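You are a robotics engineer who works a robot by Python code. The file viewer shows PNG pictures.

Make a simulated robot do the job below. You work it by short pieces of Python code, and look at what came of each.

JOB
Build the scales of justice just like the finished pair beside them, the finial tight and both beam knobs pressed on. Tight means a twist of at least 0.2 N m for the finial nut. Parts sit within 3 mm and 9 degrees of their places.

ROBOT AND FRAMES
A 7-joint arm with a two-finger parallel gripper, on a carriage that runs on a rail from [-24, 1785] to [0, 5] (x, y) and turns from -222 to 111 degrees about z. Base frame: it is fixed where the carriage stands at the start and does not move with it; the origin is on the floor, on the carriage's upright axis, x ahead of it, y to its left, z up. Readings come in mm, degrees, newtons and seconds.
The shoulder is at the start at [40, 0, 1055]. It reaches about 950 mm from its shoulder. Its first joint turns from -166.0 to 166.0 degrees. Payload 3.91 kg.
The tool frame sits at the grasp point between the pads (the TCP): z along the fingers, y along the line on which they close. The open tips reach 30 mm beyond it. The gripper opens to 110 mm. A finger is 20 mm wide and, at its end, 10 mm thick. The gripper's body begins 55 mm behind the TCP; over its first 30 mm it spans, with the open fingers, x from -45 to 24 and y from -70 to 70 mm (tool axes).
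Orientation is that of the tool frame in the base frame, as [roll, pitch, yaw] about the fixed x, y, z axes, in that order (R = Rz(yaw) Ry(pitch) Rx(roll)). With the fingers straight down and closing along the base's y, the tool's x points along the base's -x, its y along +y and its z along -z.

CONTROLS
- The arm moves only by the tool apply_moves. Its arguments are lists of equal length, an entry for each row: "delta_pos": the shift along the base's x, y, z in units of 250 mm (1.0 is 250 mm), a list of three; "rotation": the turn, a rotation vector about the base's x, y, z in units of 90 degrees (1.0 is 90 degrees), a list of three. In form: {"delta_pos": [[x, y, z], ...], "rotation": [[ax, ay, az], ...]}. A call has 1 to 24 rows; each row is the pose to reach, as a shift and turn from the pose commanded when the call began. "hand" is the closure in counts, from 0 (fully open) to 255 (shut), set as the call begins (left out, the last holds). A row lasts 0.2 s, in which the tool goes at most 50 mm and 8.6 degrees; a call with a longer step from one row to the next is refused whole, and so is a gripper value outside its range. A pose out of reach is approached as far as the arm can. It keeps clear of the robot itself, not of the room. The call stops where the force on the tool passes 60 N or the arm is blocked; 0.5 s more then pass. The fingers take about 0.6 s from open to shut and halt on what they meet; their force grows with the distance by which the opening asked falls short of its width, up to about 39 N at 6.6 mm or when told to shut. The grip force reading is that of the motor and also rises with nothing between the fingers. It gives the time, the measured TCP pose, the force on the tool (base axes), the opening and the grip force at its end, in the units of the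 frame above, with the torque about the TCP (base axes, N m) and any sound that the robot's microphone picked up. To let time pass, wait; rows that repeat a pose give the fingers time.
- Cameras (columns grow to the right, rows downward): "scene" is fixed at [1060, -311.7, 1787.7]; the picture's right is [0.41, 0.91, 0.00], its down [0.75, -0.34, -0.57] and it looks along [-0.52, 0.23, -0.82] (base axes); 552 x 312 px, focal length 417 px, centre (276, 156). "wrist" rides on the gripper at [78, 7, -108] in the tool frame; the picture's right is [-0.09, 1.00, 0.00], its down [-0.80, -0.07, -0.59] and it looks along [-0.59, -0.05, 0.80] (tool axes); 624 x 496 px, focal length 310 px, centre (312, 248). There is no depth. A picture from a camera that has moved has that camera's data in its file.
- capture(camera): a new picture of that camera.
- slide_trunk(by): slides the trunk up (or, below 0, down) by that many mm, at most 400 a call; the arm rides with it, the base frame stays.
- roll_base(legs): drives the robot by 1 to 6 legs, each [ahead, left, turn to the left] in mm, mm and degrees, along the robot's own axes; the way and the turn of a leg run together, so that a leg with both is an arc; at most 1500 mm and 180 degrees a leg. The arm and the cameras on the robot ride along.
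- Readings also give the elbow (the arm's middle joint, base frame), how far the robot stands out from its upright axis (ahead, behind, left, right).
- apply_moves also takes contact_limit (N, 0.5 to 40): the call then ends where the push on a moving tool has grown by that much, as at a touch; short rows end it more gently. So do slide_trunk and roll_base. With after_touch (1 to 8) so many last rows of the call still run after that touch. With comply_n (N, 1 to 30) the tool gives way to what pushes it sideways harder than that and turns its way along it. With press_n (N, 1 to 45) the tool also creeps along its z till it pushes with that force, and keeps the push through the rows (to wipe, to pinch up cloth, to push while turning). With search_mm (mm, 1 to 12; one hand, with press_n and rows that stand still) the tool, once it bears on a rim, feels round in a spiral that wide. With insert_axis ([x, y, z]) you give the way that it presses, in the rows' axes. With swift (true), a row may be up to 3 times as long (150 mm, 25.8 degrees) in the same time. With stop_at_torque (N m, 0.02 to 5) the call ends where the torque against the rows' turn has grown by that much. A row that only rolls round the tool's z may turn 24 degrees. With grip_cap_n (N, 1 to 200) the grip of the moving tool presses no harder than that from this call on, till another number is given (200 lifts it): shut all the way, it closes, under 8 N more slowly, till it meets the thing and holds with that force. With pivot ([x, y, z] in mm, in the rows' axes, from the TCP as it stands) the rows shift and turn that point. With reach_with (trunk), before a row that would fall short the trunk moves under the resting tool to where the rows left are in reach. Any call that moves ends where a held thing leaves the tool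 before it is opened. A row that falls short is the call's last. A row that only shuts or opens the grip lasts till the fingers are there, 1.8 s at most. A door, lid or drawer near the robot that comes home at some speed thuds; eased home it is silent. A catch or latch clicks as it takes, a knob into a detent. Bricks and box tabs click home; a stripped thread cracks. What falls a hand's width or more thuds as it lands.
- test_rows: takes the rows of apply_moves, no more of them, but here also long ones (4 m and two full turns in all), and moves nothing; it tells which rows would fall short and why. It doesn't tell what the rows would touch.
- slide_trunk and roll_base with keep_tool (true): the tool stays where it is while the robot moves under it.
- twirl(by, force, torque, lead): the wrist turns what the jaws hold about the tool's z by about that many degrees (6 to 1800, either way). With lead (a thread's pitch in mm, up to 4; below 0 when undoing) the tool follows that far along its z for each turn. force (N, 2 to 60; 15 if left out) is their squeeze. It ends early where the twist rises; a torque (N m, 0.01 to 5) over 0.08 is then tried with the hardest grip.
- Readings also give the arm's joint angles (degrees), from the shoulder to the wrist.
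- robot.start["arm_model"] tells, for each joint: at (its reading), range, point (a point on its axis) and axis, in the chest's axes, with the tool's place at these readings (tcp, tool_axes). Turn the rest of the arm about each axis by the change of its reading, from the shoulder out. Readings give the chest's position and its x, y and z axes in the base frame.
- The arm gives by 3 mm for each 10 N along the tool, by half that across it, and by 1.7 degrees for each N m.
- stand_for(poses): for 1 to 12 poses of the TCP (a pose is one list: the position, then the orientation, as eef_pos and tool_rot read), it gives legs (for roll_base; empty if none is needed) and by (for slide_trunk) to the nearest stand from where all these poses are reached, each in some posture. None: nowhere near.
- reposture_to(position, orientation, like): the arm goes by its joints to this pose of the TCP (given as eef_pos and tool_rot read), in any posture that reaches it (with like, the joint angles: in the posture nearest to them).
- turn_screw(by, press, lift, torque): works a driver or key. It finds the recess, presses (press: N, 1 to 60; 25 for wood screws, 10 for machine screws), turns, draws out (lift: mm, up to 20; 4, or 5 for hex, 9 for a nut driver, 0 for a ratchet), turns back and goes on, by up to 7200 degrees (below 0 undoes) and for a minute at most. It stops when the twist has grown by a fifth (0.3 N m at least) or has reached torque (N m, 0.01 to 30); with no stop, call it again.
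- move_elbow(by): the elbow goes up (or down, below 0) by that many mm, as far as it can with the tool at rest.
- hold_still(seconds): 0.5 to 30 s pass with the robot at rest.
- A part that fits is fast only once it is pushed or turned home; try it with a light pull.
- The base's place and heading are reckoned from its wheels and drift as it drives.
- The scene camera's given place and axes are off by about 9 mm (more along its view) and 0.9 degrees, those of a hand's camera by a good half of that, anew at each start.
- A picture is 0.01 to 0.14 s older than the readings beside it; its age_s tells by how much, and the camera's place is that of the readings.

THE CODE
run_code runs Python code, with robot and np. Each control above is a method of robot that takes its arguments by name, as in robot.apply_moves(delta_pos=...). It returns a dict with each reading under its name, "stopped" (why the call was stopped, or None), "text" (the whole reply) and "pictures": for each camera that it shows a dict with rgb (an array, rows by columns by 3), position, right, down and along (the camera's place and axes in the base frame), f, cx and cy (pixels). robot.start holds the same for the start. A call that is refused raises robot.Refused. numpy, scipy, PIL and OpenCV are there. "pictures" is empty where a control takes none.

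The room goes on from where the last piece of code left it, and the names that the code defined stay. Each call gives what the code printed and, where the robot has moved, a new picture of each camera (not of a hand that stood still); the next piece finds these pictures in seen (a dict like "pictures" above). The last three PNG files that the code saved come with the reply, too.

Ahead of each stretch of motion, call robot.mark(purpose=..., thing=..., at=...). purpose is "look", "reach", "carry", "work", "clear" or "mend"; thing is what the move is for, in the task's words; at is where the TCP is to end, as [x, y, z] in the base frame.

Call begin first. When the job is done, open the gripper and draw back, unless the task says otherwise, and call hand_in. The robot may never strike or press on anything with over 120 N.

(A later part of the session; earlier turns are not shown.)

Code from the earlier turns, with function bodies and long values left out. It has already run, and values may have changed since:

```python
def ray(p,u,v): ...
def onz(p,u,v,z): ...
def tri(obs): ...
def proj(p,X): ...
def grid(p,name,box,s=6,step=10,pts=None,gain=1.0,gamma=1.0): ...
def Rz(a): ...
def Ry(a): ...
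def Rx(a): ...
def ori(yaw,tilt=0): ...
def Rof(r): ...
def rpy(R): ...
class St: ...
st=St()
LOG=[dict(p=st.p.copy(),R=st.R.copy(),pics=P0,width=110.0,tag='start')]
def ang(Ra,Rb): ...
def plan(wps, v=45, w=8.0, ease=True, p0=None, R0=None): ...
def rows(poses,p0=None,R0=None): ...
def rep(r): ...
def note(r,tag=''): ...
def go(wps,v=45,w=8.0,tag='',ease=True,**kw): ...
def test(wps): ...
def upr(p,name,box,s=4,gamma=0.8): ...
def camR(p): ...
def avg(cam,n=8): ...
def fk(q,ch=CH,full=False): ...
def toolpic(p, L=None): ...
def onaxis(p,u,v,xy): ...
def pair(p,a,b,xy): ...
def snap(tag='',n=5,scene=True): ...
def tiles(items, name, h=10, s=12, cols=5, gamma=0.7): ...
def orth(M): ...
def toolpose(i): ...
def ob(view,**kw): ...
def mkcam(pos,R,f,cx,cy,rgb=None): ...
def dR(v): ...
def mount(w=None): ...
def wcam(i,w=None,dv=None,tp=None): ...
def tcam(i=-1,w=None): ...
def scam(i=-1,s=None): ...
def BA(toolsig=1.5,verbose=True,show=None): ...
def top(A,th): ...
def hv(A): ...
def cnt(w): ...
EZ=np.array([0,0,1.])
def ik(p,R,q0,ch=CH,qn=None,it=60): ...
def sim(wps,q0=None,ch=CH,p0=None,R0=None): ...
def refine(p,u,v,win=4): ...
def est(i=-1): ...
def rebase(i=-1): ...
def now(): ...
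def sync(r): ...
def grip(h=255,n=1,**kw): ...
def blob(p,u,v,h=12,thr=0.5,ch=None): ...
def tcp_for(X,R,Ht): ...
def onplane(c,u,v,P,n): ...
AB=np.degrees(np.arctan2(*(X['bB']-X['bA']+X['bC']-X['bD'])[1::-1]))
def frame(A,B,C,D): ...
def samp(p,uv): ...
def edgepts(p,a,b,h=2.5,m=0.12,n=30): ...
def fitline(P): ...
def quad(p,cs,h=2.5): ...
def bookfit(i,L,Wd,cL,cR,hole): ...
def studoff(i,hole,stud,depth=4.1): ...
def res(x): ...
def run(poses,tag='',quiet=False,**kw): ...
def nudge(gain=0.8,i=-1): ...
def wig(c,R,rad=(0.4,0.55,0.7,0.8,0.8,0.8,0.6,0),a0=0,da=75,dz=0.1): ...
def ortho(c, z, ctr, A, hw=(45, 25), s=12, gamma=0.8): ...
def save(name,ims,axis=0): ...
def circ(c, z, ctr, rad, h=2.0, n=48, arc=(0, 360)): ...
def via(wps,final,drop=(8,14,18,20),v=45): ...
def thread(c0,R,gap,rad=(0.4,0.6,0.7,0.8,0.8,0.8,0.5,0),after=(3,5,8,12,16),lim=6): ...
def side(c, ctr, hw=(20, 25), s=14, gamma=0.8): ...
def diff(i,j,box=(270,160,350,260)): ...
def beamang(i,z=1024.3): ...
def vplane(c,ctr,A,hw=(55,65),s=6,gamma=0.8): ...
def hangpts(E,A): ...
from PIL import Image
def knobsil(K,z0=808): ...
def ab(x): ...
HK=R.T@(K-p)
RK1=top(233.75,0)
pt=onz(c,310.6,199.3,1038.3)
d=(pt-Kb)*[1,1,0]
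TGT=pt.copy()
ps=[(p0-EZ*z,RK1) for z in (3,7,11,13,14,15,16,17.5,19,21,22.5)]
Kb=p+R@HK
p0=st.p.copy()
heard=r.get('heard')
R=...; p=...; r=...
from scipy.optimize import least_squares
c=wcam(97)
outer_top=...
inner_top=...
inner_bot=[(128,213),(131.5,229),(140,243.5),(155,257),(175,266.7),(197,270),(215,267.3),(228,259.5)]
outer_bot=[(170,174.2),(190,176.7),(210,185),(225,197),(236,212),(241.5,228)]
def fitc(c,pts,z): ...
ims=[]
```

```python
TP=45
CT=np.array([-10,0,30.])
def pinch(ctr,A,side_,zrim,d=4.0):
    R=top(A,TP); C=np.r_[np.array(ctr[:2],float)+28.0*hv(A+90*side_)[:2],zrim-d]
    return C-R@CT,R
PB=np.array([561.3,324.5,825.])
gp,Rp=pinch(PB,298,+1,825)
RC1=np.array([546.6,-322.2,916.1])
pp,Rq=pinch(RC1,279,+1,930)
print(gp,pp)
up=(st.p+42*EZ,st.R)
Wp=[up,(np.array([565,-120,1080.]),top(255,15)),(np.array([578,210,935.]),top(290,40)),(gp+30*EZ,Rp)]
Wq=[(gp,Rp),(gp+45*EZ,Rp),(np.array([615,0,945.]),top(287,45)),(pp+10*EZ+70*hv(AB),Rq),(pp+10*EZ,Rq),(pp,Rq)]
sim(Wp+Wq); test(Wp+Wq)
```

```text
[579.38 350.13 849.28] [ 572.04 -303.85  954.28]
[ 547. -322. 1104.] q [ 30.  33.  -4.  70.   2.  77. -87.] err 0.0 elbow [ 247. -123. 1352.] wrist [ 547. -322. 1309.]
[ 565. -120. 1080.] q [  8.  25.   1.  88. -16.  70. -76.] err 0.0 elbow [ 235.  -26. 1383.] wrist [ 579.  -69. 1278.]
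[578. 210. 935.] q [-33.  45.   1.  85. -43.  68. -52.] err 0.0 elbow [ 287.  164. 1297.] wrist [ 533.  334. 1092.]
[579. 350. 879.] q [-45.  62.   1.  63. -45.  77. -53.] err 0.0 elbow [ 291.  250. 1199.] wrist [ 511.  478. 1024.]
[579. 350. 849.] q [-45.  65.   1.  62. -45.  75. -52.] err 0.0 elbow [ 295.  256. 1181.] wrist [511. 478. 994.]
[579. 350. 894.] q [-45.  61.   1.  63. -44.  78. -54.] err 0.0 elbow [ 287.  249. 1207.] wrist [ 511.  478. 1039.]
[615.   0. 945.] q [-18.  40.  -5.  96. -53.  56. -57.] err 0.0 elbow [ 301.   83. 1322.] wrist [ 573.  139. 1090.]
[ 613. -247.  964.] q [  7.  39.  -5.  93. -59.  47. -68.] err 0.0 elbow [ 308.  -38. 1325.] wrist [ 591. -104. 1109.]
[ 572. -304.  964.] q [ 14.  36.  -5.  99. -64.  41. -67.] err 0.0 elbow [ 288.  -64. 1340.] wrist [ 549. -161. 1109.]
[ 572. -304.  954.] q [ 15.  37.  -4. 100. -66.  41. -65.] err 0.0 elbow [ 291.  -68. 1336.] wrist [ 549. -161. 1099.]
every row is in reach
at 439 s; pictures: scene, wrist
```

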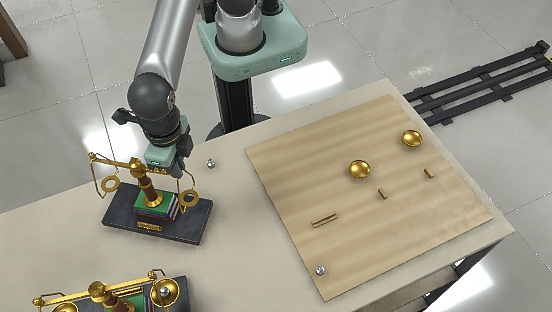

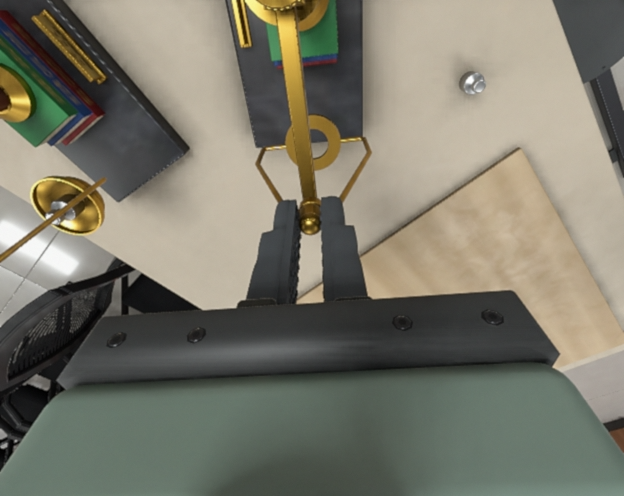

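```python
robot.mark(purpose='clear',thing='second beam knob',at=[float(x) for x in up[0]])
r=grip(cnt(26))
r=go([up],v=30)
snap('knob B released')
robot.mark(purpose='reach',thing='first pan',at=[float(x) for x in gp])
ps=plan(Wp[1:3]+[(gp+36*EZ,Rp)],v=48)+[(gp+z*EZ,Rp) for z in (27,22,20)]
r=run(ps,hand=cnt(13))
snap('over pan B')
c=wcam(-2); grid(c,'/tmp/a.png',(240,90,390,210),s=6,gamma=0.8)
c=wcam(-1); u,v=proj(c,PB); u=int(u);v=int(v)
grid(c,'/tmp/b.png',(u-80,v-70,u+80,v+70),s=7,gamma=0.8,pts=[proj(c,PB+29*hv(a)) for a in range(0,360,20)])
```

```text
t 440.2 pos [544.5, -321.3, 1060.3] rot [-179.6, -0.1, -126.2] F [0.7, 0.1, 0.0] T [-0.02, 0.02, -0.01] w 26.3 ff 0.1 stopped None
   q [29.0, 34.5, -5.5, 74.6, 3.2, 70.7, -88.4] elbow [255.0, -120.6, 1348.1] trunk [-500.0, 90.0] {'mean force': [-0.21, -0.43, -0.06], "joints allow a turn about the tool's z of": [290.0, -110.0]}
   cmd [ 546.75 -321.63 1061.64] err [-1.14  0.33 -1.17] rot err 0.42
t 441.1 pos [546.5, -321.2, 1103.8] rot [-179.6, -0.1, -126.2] F [-0.8, -0.5, 0.4] T [-0.02, -0.01, -0.01] w 26.3 ff 0.0 stopped None
   q [29.1, 33.1, -5.4, 69.9, 2.9, 76.8, -88.1] elbow [247.9, -117.3, 1350.5] trunk [-500.0, 90.0] {"joints allow a turn about the tool's z of": [290.0, -90.0]}
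   cmd [ 546.75 -321.63 1103.64] err [-0.22  0.79  0.46] rot err 0.42
snap 102 knob B released cam in tool [  78.89    6.7  -109.51] fk [ 546.54 -320.49 1104.4 ]
t 445.2 pos [578.7, 349.8, 869.3] rot [179.9, -44.9, -61.8] F [0.1, -0.2, -0.1] T [-0.02, 0.04, 0.01] w 12.4 ff 0.0 stopped None
   q [-43.6, 63.2, 3.5, 62.4, -46.9, 77.3, -52.1] elbow [296.5, 247.4, 1191.1] trunk [-500.0, 90.0] {"joints allow a turn about the tool's z of": [270.0, -120.0]}
   cmd [579.38 350.13 869.28] err [ 0.01  0.01 -0.01] rot err 0.18
snap 103 over pan B cam in tool [  79.93    6.55 -108.66] fk [580.1  350.48 869.24]
at 445 s; pictures: scene, wrist, a.png, b.png
```

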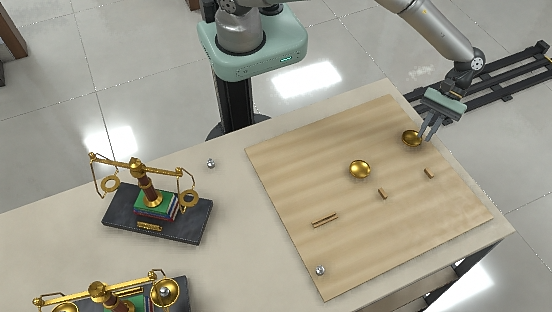

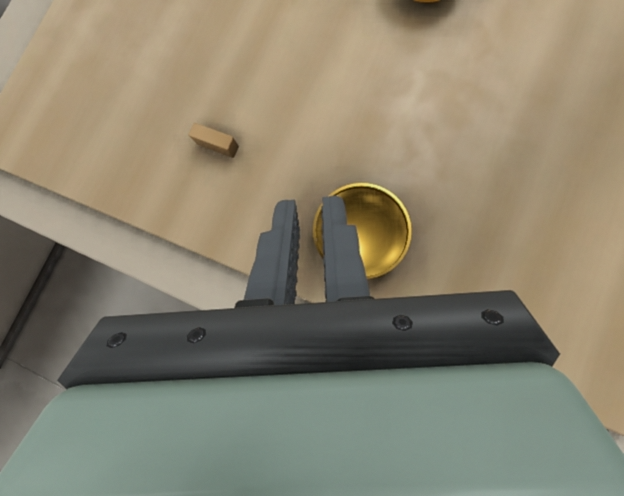

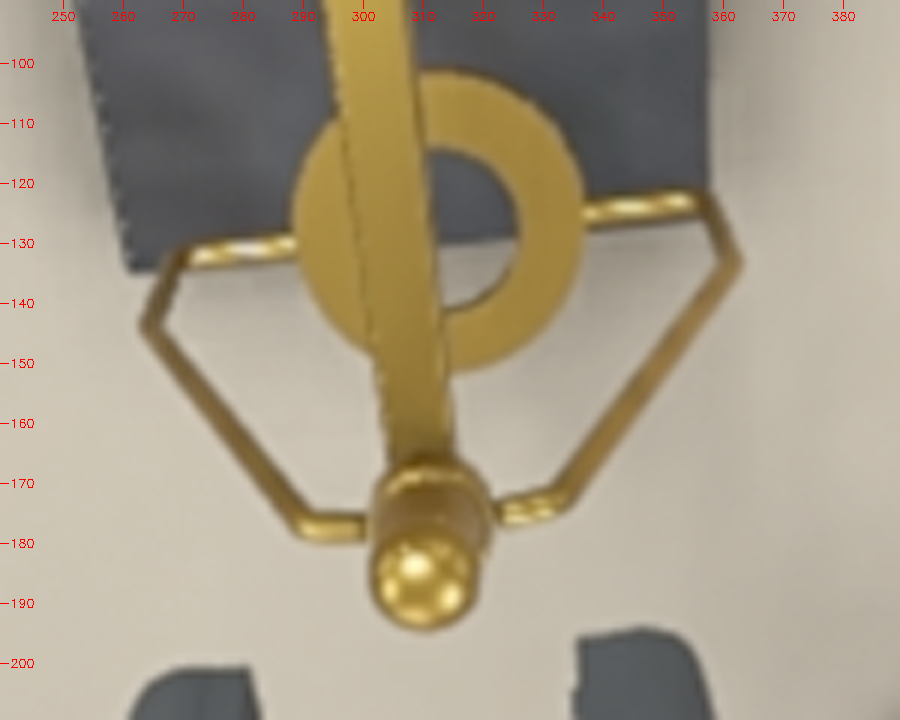

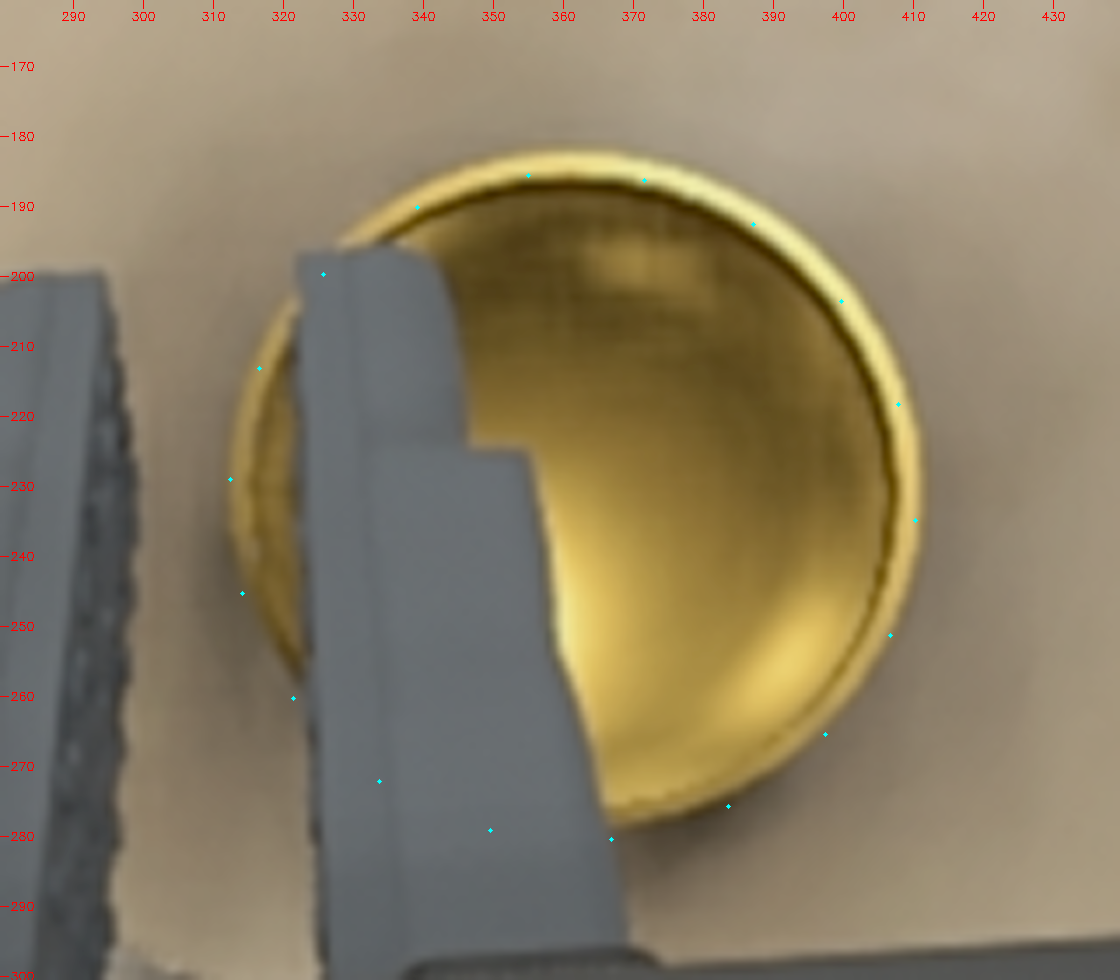

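```python
def edgefit(c,z,ctr,rad,angs,h=1.6,sign=0):
    # sub-pixel radial edges on plane z
    from scipy.ndimage import map_coordinates
    g=c['rgb'].astype(float); g=g[...,0]-g[...,2]
    out=[]
    for a in angs:
        rs=np.linspace(rad-h,rad+h,41); uv=np.array([proj(c,np.r_[np.array(ctr[:2])+r_*hv(a)[:2],z]) for r_ in rs])
        val=map_coordinates(g,[uv[:,1]-0.5,uv[:,0]-0.5],order=3); dv=-np.gradient(val); k=np.argmax(dv)
        out.append(tuple(uv[k]))
    return out
c3=wcam(103)
o3=[(361,182),(385,187.3),(403,203),(411.4,228),(407,250),(396,265),(380,275.5),(367,279),(312,231),(316,210),(317,251),(335,191)]
c7=wcam(97)
for z in (823,824,825,826,827): print(z,fitc(c3,o3,z),fitc(c7,outer_top,z))
# joint fit with tilt
def res(x,obs):
    n=np.array([x[4],x[5],1.]); n/=np.linalg.norm(n); out=[]
    for c,pts in obs:
        for u,v in pts:
            q=onz(c,u,v,800.); dd=q-c['position']; t=((x[:3]-c['position'])@n)/(dd@n); P=c['position']+t*dd
            out.append(np.linalg.norm(P-x[:3])-x[3])
    return out
s=least_squares(res,[561,324,825,29,0,0],args=([(c3,o3),(c7,outer_top)],)); print(s.x[:4],np.degrees(s.x[4:]),np.std(s.fun))
p,R=est(103); print(p-st.p, p+R@CT)
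cc=wcam(102); print('ring1',circ(cc,916.1,RC1[:2],12.6,h=2,arc=(AB+20,AB+160)))
a=onz(cc,264,143.5,947.6); b=onz(cc,362,133,947.6); d=a-b; print(np.degrees(np.arctan2(d[1],d[0])),(a+b)/2,np.linalg.norm(d))
```

```text
823 (array([561.66, 322.53,  29.74]), np.float64(0.31)) (array([563.02, 326.38,  29.54]), np.float64(0.37))
824 (array([561.66, 322.75,  29.58]), np.float64(0.31)) (array([562.42, 325.78,  29.31]), np.float64(0.37))
825 (array([561.66, 322.98,  29.42]), np.float64(0.31)) (array([561.81, 325.18,  29.08]), np.float64(0.37))
826 (array([561.66, 323.2 ,  29.26]), np.float64(0.31)) (array([561.21, 324.57,  28.85]), np.float64(0.36))
827 (array([561.66, 323.43,  29.1 ]), np.float64(0.31)) (array([560.61, 323.97,  28.62]), np.float64(0.36))
[561.38 323.86 826.74  29.13] [2.34 0.46] 0.461024980154497
[ 0.   -0.29  0.6 ] [585.98 337.39 841.57]
ring1 (array([ 545.08, -321.55,  916.1 ]), np.float64(11.293459998898003), 48, 0.07826676976286961)
-35.65023088940514 [ 546.2 -322.   947.6] 84.6473318409757
at 445 s; pictures: none, as the robot has not moved
```

```python
from scipy.ndimage import map_coordinates
def polar(c,z,ctr,r0=24,r1=33,na=360,nr=181):
    g=c['rgb'].astype(float); A=np.arange(na)*360/na; rs=np.linspace(r0,r1,nr)
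    P=np.array([ctr[0],ctr[1],z])+rs[:,None,None]*np.stack([np.cos(np.radians(A)),np.sin(np.radians(A)),0*A],-1)[None]
    d=P-c['position']; w=d@c['along']; u=c['cx']+c['f']*(d@c['right'])/w; v=c['cy']+c['f']*(d@c['down'])/w
    t=np.array(proj(c,P[0,0])); off=t-np.array([u[0,0],v[0,0]])
    if np.abs(off).max()>0.05: print('proj differs',off)
    return np.stack([map_coordinates(g[...,k],[v-0.5,u-0.5],order=3,mode='constant') for k in range(3)],-1)
ims=[]
for i in (96,97,103,10,26):
    im=np.clip(polar(wcam(i),826,[561.4,323.7]),0,255).astype(np.uint8)
    im=np.array(Image.fromarray(im).resize((1080,181),Image.BICUBIC))
    for r_ in (27,29): im[int((r_-24)*20),::6]=(0,0,255)
    ims.append(im); ims.append(np.zeros((4,1080,3),np.uint8))
Image.fromarray(np.vstack(ims)).save('/tmp/a.png')
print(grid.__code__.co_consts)
```

```text
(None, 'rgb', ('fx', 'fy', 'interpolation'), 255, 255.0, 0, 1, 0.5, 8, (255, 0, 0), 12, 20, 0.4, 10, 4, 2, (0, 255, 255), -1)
at 445 s; pictures: a.png
```

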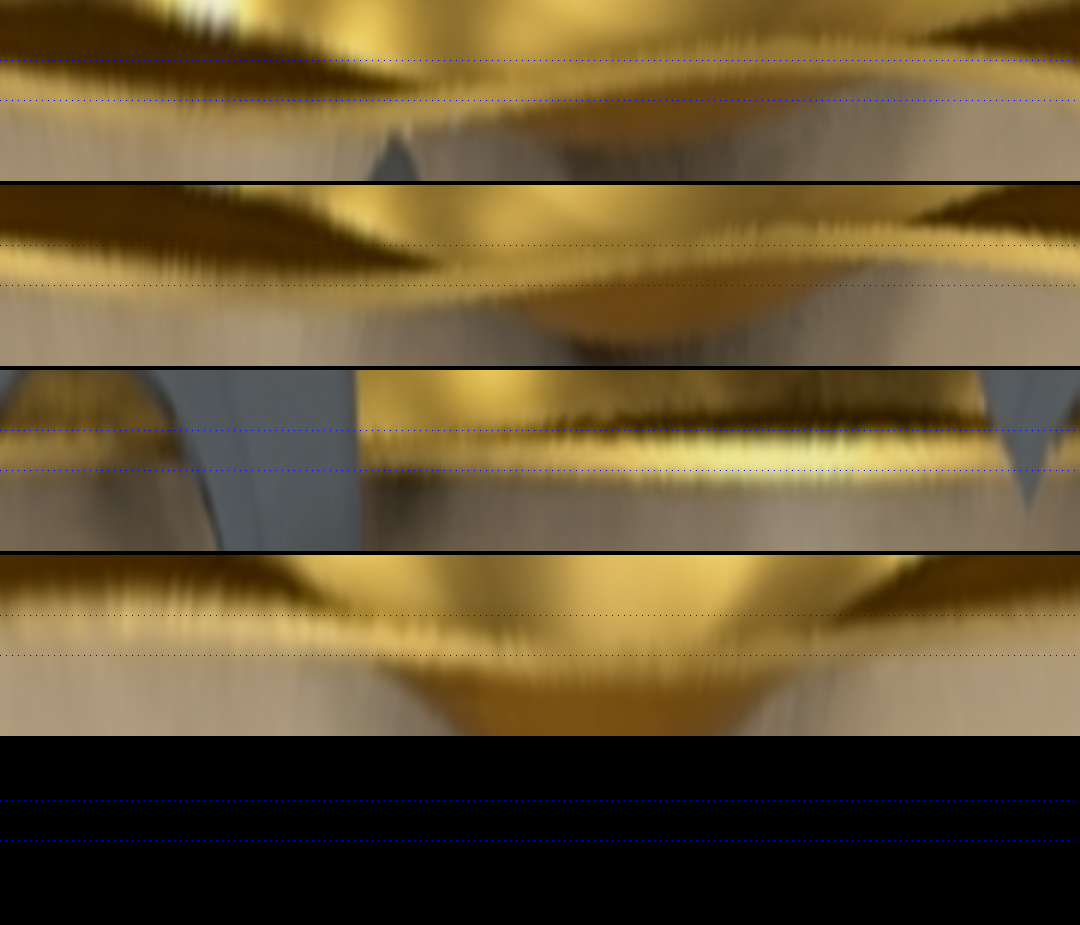

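```python
PB=np.array([561.66,323.2,826.])
gp,Rp=pinch(PB,298,+1,826)
gp=gp-np.array([0,-0.15,0.3])
r=run([(gp+z*EZ,Rp) for z in (13,7,3,1,0)],contact_limit=3)
snap('at pan B',scene=False)
p,R=est(); print('corner',p+R@CT, R.T@(PB-p))
c=wcam(-1); u,v=proj(c,PB); u=int(u);v=int(v)
grid(c,'/tmp/b.png',(u-90,v-70,u+70,v+70),s=7,gamma=0.8,pts=[proj(c,PB+29*hv(a)) for a in range(0,360,20)]+[proj(c,p+R@np.array([x,y,30])) for x in (-10,10) for y in (-6.2,6.2)])
```

```text
t 446.6 pos [579.6, 349.8, 850.9] rot [179.8, -44.9, -61.8] F [-0.1, 0.4, 0.0] T [-0.01, -0.03, -0.02] w 12.4 ff 0.0 stopped None
   q [-43.6, 65.0, 3.3, 62.1, -47.1, 76.1, -51.2] elbow [299.7, 251.2, 1183.5] trunk [-500.0, 90.0] {"joints allow a turn about the tool's z of": [270.0, -130.0]}
   cmd [579.74 348.98 849.98] err [0.35 0.58 0.31] rot err 0.18
snap 104 at pan B cam in tool [  78.16    8.38 -107.31] fk [580.58 349.32 849.68]
corner [586.28 336.85 822.06] [-6.96 28.15 27.55]
at 447 s; pictures: scene, wrist, b.png
```

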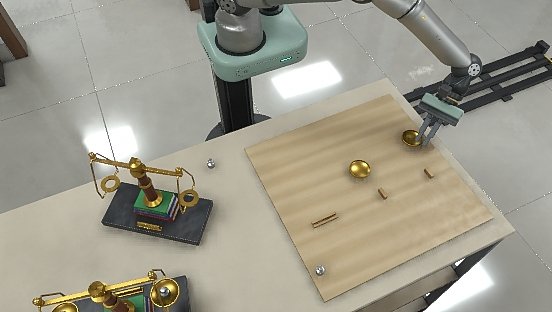

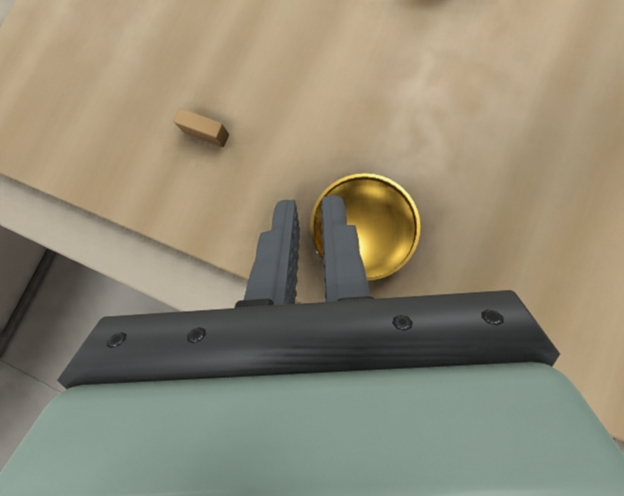

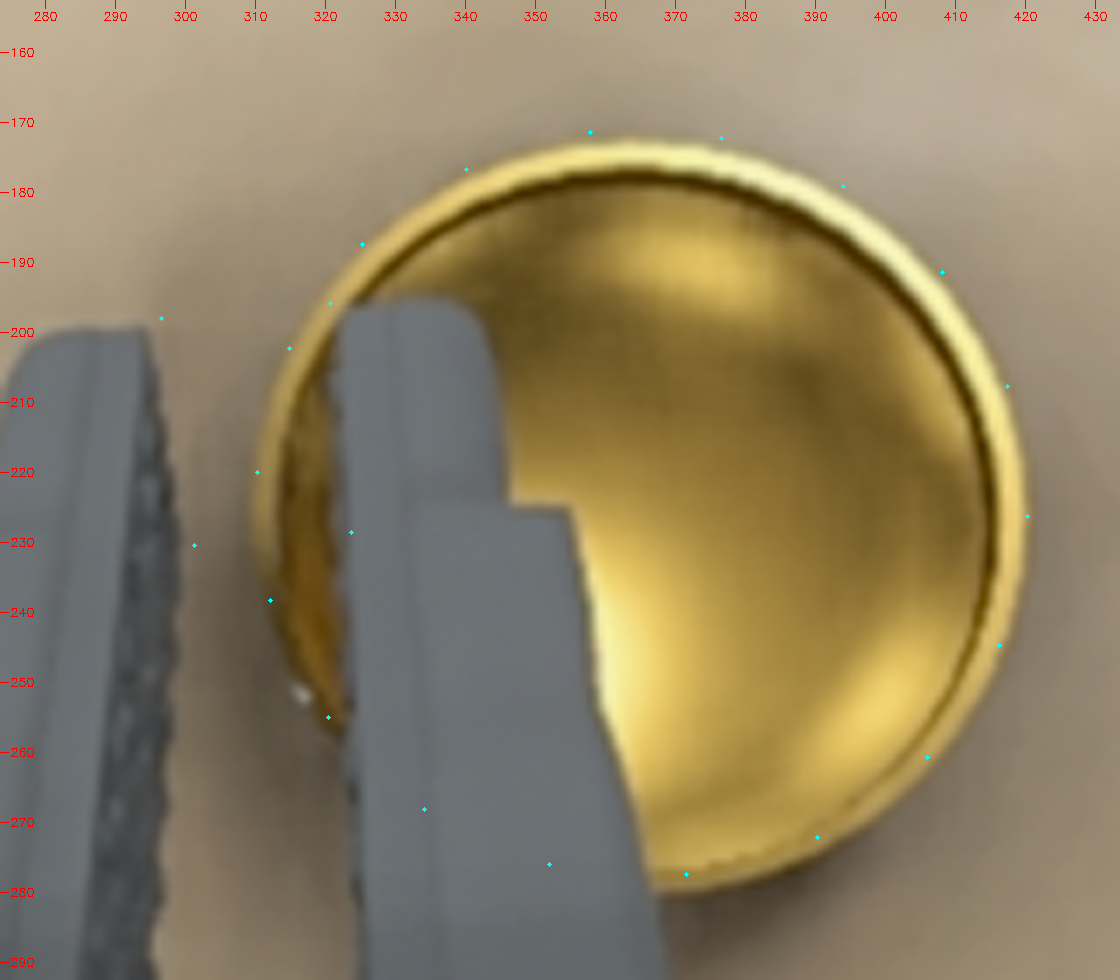

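```python
r=grip(255,grip_cap_n=30)
snap('pan B pinched',scene=False)
p,R=est(); print('corner',p+R@CT, R.T@(PB-p))
c=wcam(-1); u,v=proj(c,PB); u=int(u);v=int(v)
grid(c,'/tmp/b.png',(u-90,v-70,u+70,v+70),s=7,gamma=0.8,pts=[proj(c,PB+29*hv(a)) for a in range(0,360,20)])
```

```text
t 447.1 pos [578.3, 348.2, 852.0] rot [179.7, -45.0, -61.6] F [1.2, 0.2, 1.5] T [-0.08, 0.07, 0.03] w 2.2 ff 32.9 stopped None
   q [-43.6, 64.9, 3.3, 62.0, -47.1, 76.3, -51.3] elbow [299.7, 251.2, 1183.5] trunk [-500.0, 90.0] {'mean force': [0.09, -0.24, 0.97], "joints allow a turn about the tool's z of": [270.0, -130.0]}
   cmd [579.74 348.98 849.98] err [-0.24 -0.28  1.85] rot err 0.28
snap 105 pan B pinched cam in tool [  78.32    5.27 -107.62] fk [580.72 349.21 851.67]
corner [586.29 336.17 823.59] [-8.49 27.84 28.23]
at 447 s; pictures: scene, wrist, b.png
```

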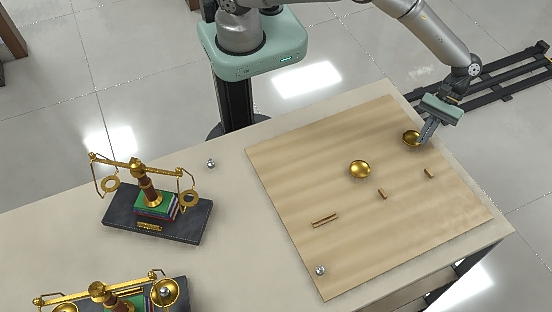

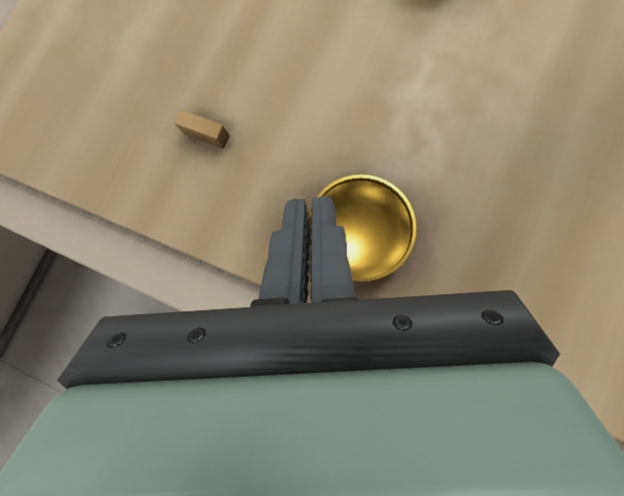

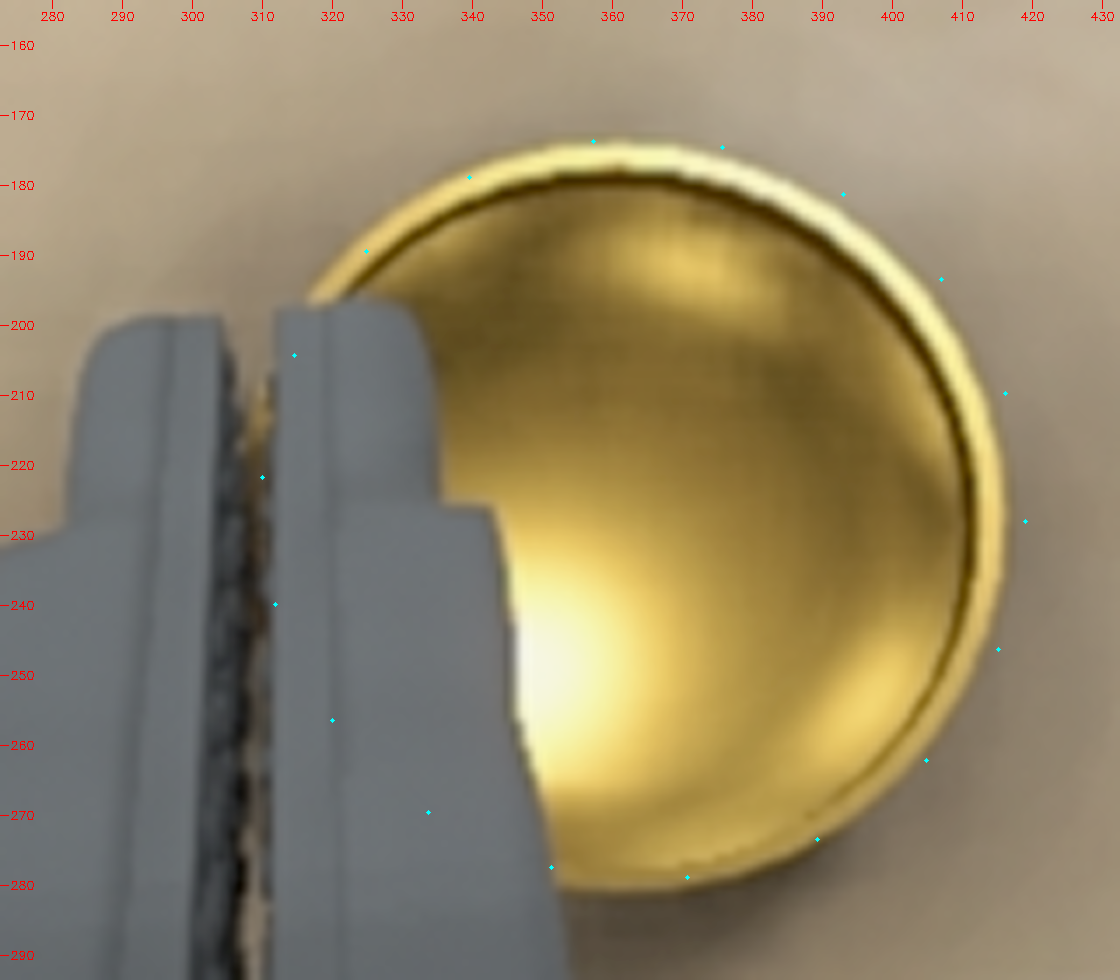

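```python
def panfit(i,HP,rad=29.2,tilt=True,verbose=True):
    # outer rim edge of the held pan, fitted in the tool frame; HP = guess of rim centre in tool
    c=wcam(i); p,R=est(i); ctr=p+R@HP
    g=c['rgb'].astype(float); ch=g[...,0]-g[...,2]
    pts=[]
    for a in range(0,360,6):
        rs=np.linspace(rad-3,rad+3,61); uv=np.array([proj(c,ctr+r_*hv(a)) for r_ in rs])
        val=map_coordinates(ch,[uv[:,1],uv[:,0]],order=3); dv=-np.gradient(val); k=np.argmax(dv[3:-3])+3
        if val[max(k-8,0)]>60 and dv[k]>2 and val[min(k+10,60)]>8: pts.append(tuple(uv[k]))
    return pts
robot.mark(purpose='carry',thing='first pan',at=[float(x) for x in pp])
r=run([(st.p+z*EZ,Rp) for z in (5,14,26,38)])
snap('pan B lifted',scene=False)
a=LOG[105]['pics']['wrist']['rgb'][160:295,280:430]; b=LOG[-1]['pics']['wrist']['rgb'][160:295,280:430]
Image.fromarray(np.hstack([a,b])).resize((1500,675),Image.BICUBIC).save('/tmp/a.png')
```

```text
t 448.5 pos [579.3, 346.8, 880.0] rot [179.8, -44.9, -61.8] F [-0.6, 0.7, -0.5] T [-0.01, 0.0, -0.01] w 0.0 ff 15.7 stopped stopped in row 4: the held thing left the tool; the commanded pose is now the measured one
   q [-43.6, 61.8, 3.4, 63.3, -46.7, 77.5, -52.5] elbow [299.4, 244.5, 1200.6] trunk [-500.0, 90.0] {"joints allow a turn about the tool's z of": [270.0, -120.0], 'stopped in row 4': 'the held thing left the tool; the commanded pose is now the measured one'}
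   cmd [579.15 347.92 880.24] err [0. 0. 0.] rot err 0.07
snap 106 pan B lifted cam in tool [  76.27    6.47 -109.91] fk [578.99 349.03 880.48]
at 448 s; pictures: scene, wrist, a.png
```

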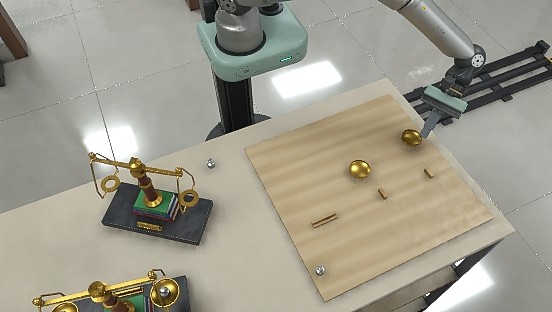

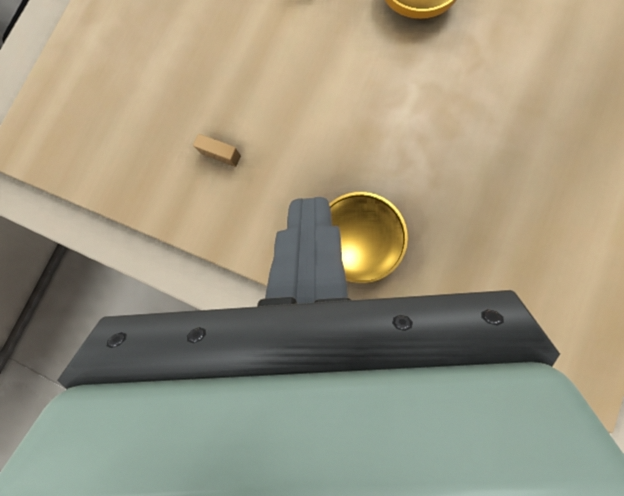

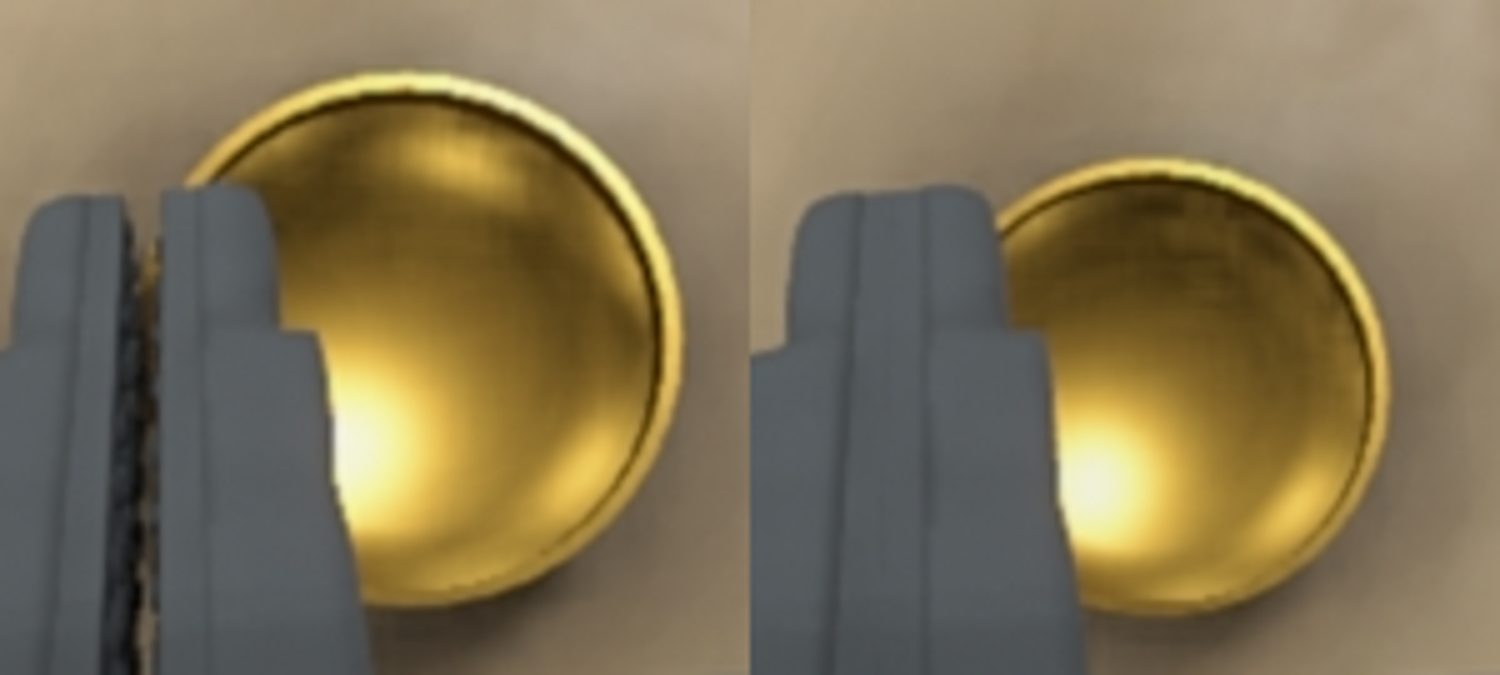

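```python
def rimfit(i,z,ctr,rad=28.2,h=3.0,arc=(0,360),show=None):
    # centre line of the bright rim top
    c=wcam(i); g=c['rgb'].astype(float); ch=g[...,0]+g[...,1]-1.5*g[...,2]
    ctr=np.array([ctr[0],ctr[1],z],float); P=[]
    for a in np.arange(arc[0],arc[1],5.):
        rs=np.linspace(rad-h,rad+h,61); uv=np.array([proj(c,ctr+r_*hv(a)) for r_ in rs])
        if uv[:,0].min()<1 or uv[:,1].min()<1 or uv[:,0].max()>622 or uv[:,1].max()>494: continue
        rb=map_coordinates(g[...,0]-g[...,2],[uv[:,1],uv[:,0]],order=3)
        dv=-np.gradient(rb); k=np.argmax(dv[5:-3])+5
        if rb[k-5]>55 and dv[k]>2.0 and rb[min(k+12,60)]>6: P.append((ctr+rs[k]*hv(a))[:2])
    P=np.array(P)
    s=least_squares(lambda x:np.linalg.norm(P-x[:2],axis=1)-x[2],[*ctr[:2],rad],loss='soft_l1',f_scale=0.15)
    return np.r_[s.x[:2],z],s.x[2],len(P),np.median(np.abs(s.fun))
for i in (103,104,105,106): print(i,rimfit(i,825.5,[561.7,323.2],29.2))
T6=60
def span(ctr,A,zrim,fe=3.5,low=13.0):
    R=top(A,T6); C=np.array([ctr[0],ctr[1],zrim-low])+(fe-low/np.tan(np.radians(T6)))*hv(A)
    return C-R@CT,R
PB=rimfit(106,825.5,[561.7,323.2],29.2)[0]
gp,Rp=span(PB,298,825.5); pp,Rq=span(RC1,233.75,929.5); print(gp,pp)
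Wq=[(gp+22*EZ-6*hv(298),Rp),(gp,Rp),(gp+45*EZ,Rp),(np.array([620,0,940.]),top(268,T6)),(np.array([622,-200,945.]),top(238,T6)),(pp+8*EZ+50*hv(AB),Rq),(pp+8*EZ,Rq),(pp,Rq)]
sim(Wq); test(Wq)
```

```text
103 (array([561.69, 323.02, 825.5 ]), np.float64(29.159794572550226), 53, np.float64(0.04670138995718176))
104 (array([561.42, 324.04, 825.5 ]), np.float64(29.089717212324253), 58, np.float64(0.08311090103679142))
105 (array([563.03, 324.3 , 825.5 ]), np.float64(29.306893427574035), 49, np.float64(0.07841019653184489))
106 (array([560.23, 323.5 , 825.5 ]), np.float64(29.108403872083265), 48, np.float64(0.03956709010305559))
[548.5  345.56 836.16] [ 561.37 -302.05  940.16]
[546. 351. 858.] q [-51.  67.  -1.  64. -52.  85. -45.] err 0.0 elbow [ 271.  283. 1170.] wrist [462. 508. 961.]
[549. 346. 836.] q [-50.  69.  -1.  64. -53.  84. -43.] err 0.0 elbow [ 276.  283. 1156.] wrist [465. 502. 939.]
[549. 346. 881.] q [-50.  64.  -1.  66. -53.  85. -46.] err 0.0 elbow [ 271.  275. 1187.] wrist [465. 502. 984.]
[620.   0. 940.] q [-20.  52.  -5.  81. -53.  80. -46.] err 0.0 elbow [ 345.  108. 1259.] wrist [ 626.  177. 1042.]
[ 622. -200.  945.] q [  2.  61.  -5.  61. -47.  93. -50.] err 0.0 elbow [ 392.  -14. 1205.] wrist [ 716.  -49. 1047.]
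[ 591. -262.  948.] q [  8.  59.  -4.  65. -48.  91. -50.] err 0.0 elbow [ 382.  -51. 1218.] wrist [ 696. -119. 1051.]
[ 561. -302.  948.] q [ 12.  56.  -4.  71. -51.  86. -49.] err 0.0 elbow [ 368.  -73. 1237.] wrist [ 666. -159. 1051.]
[ 561. -302.  940.] q [ 13.  57.  -3.  71. -52.  86. -48.] err 0.0 elbow [ 370.  -77. 1233.] wrist [ 666. -159. 1043.]
every row is in reach
at 448 s; pictures: scene, wrist
```

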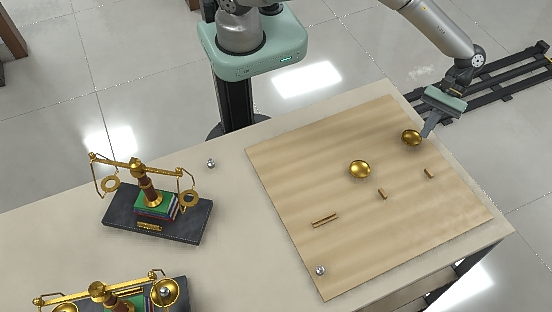

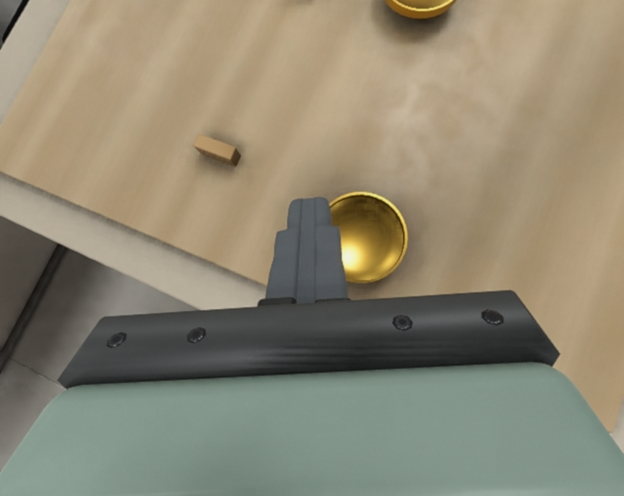

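```python
robot.mark(purpose='mend',thing='first pan',at=[float(x) for x in gp])
ps=plan([(gp+24*EZ-4*hv(298),Rp)],v=22)+[(gp+14*EZ-1*hv(298),Rp)]
r=run(ps,hand=cnt(74))
r=run([(gp+z*EZ,Rp) for z in (7,2.5,0)],contact_limit=3)
snap('at pan B wide',scene=False)
p,R=est(); f=rimfit(-1,825.5,PB,29.2); print(f); print('lowest corner',p+R@CT,'pan in tool',R.T@(f[0]-p),'planned',Rp.T@(PB-gp))
c=wcam(-1)
grid(c,'/tmp/b.png',(210,140,410,290),s=6,gamma=0.8,pts=[proj(c,f[0]+29*hv(a)) for a in (28,208)]+[proj(c,p+R@np.array([x,y,30])) for x in (-10,10) for y in (-37,37)])
```

```text
t 449.7 pos [548.1, 345.2, 851.0] rot [-179.9, -60.1, -61.9] F [0.4, -0.6, -0.4] T [-0.01, -0.02, -0.03] w 74.0 ff 0.0 stopped None
   q [-51.0, 67.3, -2.2, 65.0, -52.2, 83.4, -44.4] elbow [272.4, 283.1, 1166.1] trunk [-500.0, 90.0] {"joints allow a turn about the tool's z of": [270.0, -130.0]}
   cmd [548.03 346.44 850.16] err [ 0.07 -0.76  0.49] rot err 0.22
t 450.8 pos [547.7, 345.5, 835.4] rot [180.0, -60.1, -61.9] F [-0.2, -0.8, -0.1] T [0.0, 0.0, 0.03] w 74.0 ff 0.0 stopped None
   q [-51.0, 68.8, -2.3, 64.3, -52.2, 82.8, -43.8] elbow [273.6, 284.8, 1155.9] trunk [-500.0, 90.0] {"joints allow a turn about the tool's z of": [260.0, -130.0]}
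   cmd [548.5  345.56 836.16] err [-0.33  0.15 -0.17] rot err 0.14
snap 107 at pan B wide cam in tool [  80.5     6.99 -107.35] fk [548.64 345.91 836.59]
(array([559.68, 323.6 , 825.5 ]), np.float64(29.032520427544526), 72, np.float64(0.06426546371966957))
lowest corner [558.09 326.64 812.72] pan in tool [ 2.79  0.04 26.59] planned [ 3.26  0.   26.97]
at 451 s; pictures: scene, wrist, b.png
```

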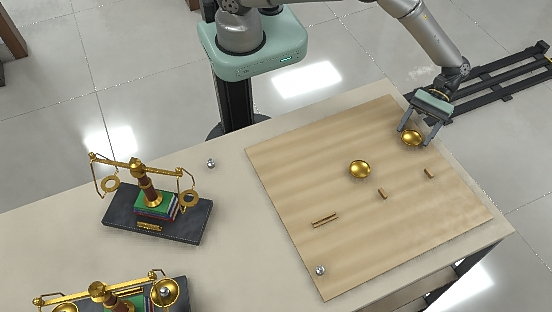

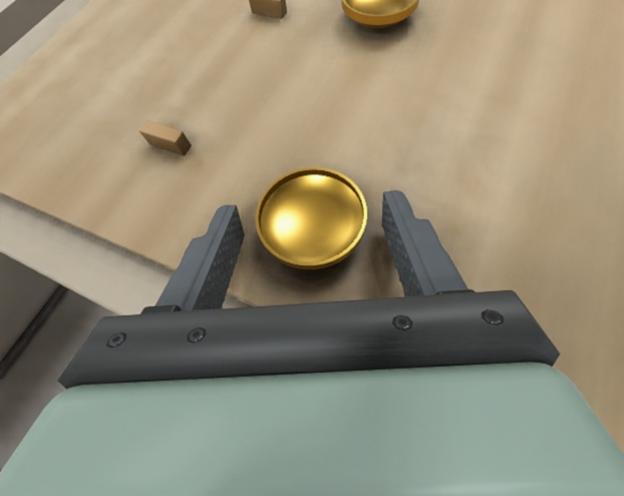

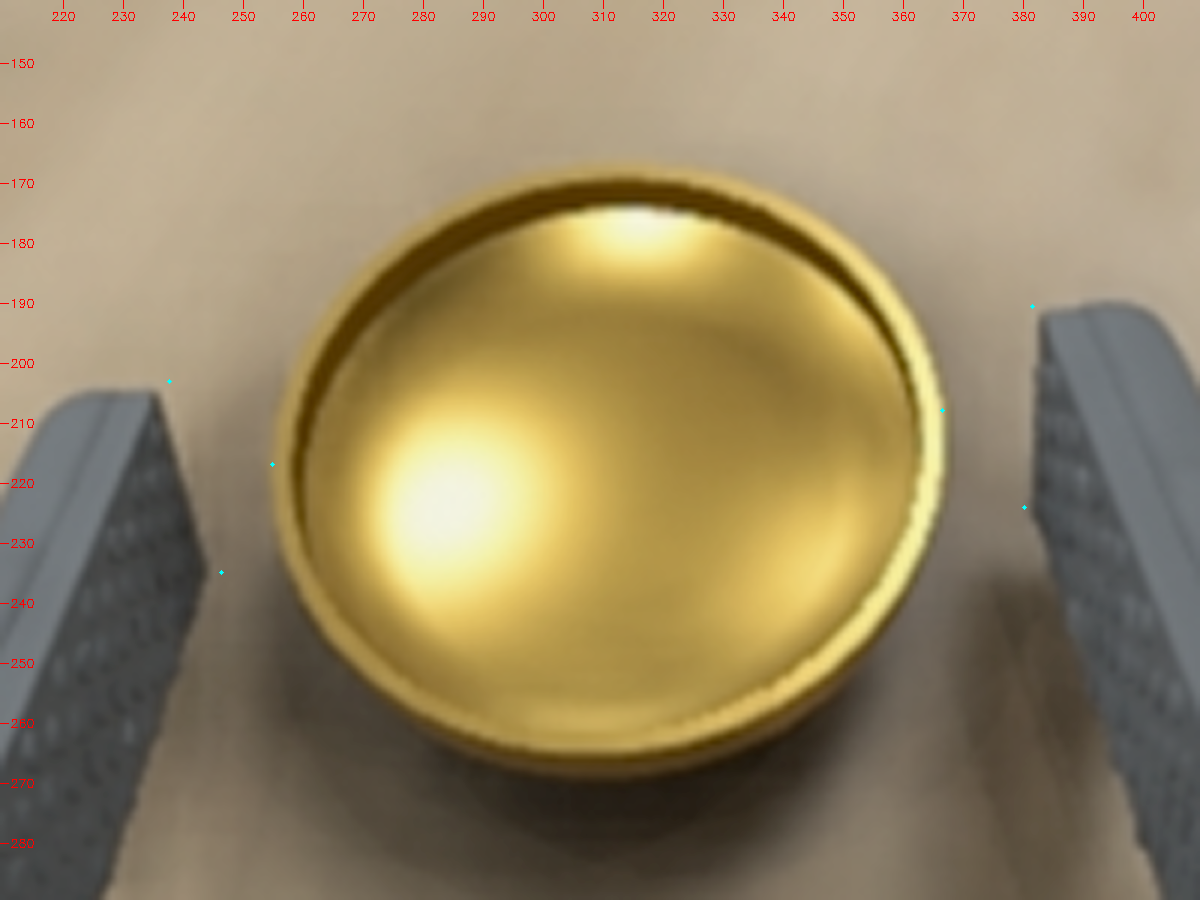

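```python
r=grip(255,grip_cap_n=18)
snap('pan B gripped',scene=False)
p,R=est(); f=rimfit(-1,825.5,f[0],29.1); HP=R.T@(f[0]-p); print(f,HP)
robot.mark(purpose='carry',thing='first pan',at=[float(x) for x in pp])
r=run([(st.p+z*EZ,Rp) for z in (2,5,8)])
snap('pan B lifted',scene=False)
p,R=est(); X_=p+R@HP; f2=rimfit(-1,X_[2],X_,29.1); print(f2,R.T@(f2[0]-p))
a=LOG[-2]['pics']['wrist']['rgb'][155:285,215:410]; b=LOG[-1]['pics']['wrist']['rgb'][155:285,215:410]
Image.fromarray(np.hstack([a,b])).resize((1560,520),Image.BICUBIC).save('/tmp/a.png')
grid(wcam(-1),'/tmp/b.png',(200,160,420,280),s=6,gamma=0.8)
```

```text
t 452.2 pos [547.6, 345.6, 835.4] rot [-179.9, -60.0, -61.8] F [-0.1, -0.8, -0.1] T [0.0, 0.0, -0.02] w 55.6 ff 15.0 stopped None
   q [-51.0, 68.8, -2.3, 64.2, -52.2, 82.9, -43.9] elbow [273.6, 284.8, 1155.9] trunk [-500.0, 90.0] {'mean force': [0.11, -0.08, 0.03], "joints allow a turn about the tool's z of": [260.0, -130.0]}
   cmd [548.5  345.56 836.16] err [-0.28  0.3   0.14] rot err 0.29
snap 108 pan B gripped cam in tool [  80.25    6.62 -107.42] fk [548.84 346.13 837.2 ]
(array([560.21, 323.18, 825.5 ]), np.float64(29.09954449734695), 57, np.float64(0.07197614940241692)) [ 3.01 -0.12 27.3 ]
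t 453.1 pos [549.1, 345.1, 844.6] rot [-179.9, -59.9, -61.9] F [-0.2, -0.3, -0.6] T [0.02, 0.01, 0.0] w 55.6 ff 14.9 stopped None
   q [-51.0, 67.9, -2.3, 64.7, -52.1, 83.1, -44.2] elbow [272.5, 283.3, 1164.8] trunk [-500.0, 90.0] {"joints allow a turn about the tool's z of": [270.0, -130.0]}
   cmd [548.5  345.56 844.16] err [0.34 0.01 0.5 ] rot err 0.22
snap 109 pan B lifted cam in tool [  79.08    7.95 -109.45] fk [548.59 346.04 844.72]
(array([560.48, 323.32, 834.11]), np.float64(29.062397595146646), 55, np.float64(0.07505722959089667)) [ 3.03 -0.14 27.32]
at 453 s; pictures: scene, wrist, a.png, b.png
```

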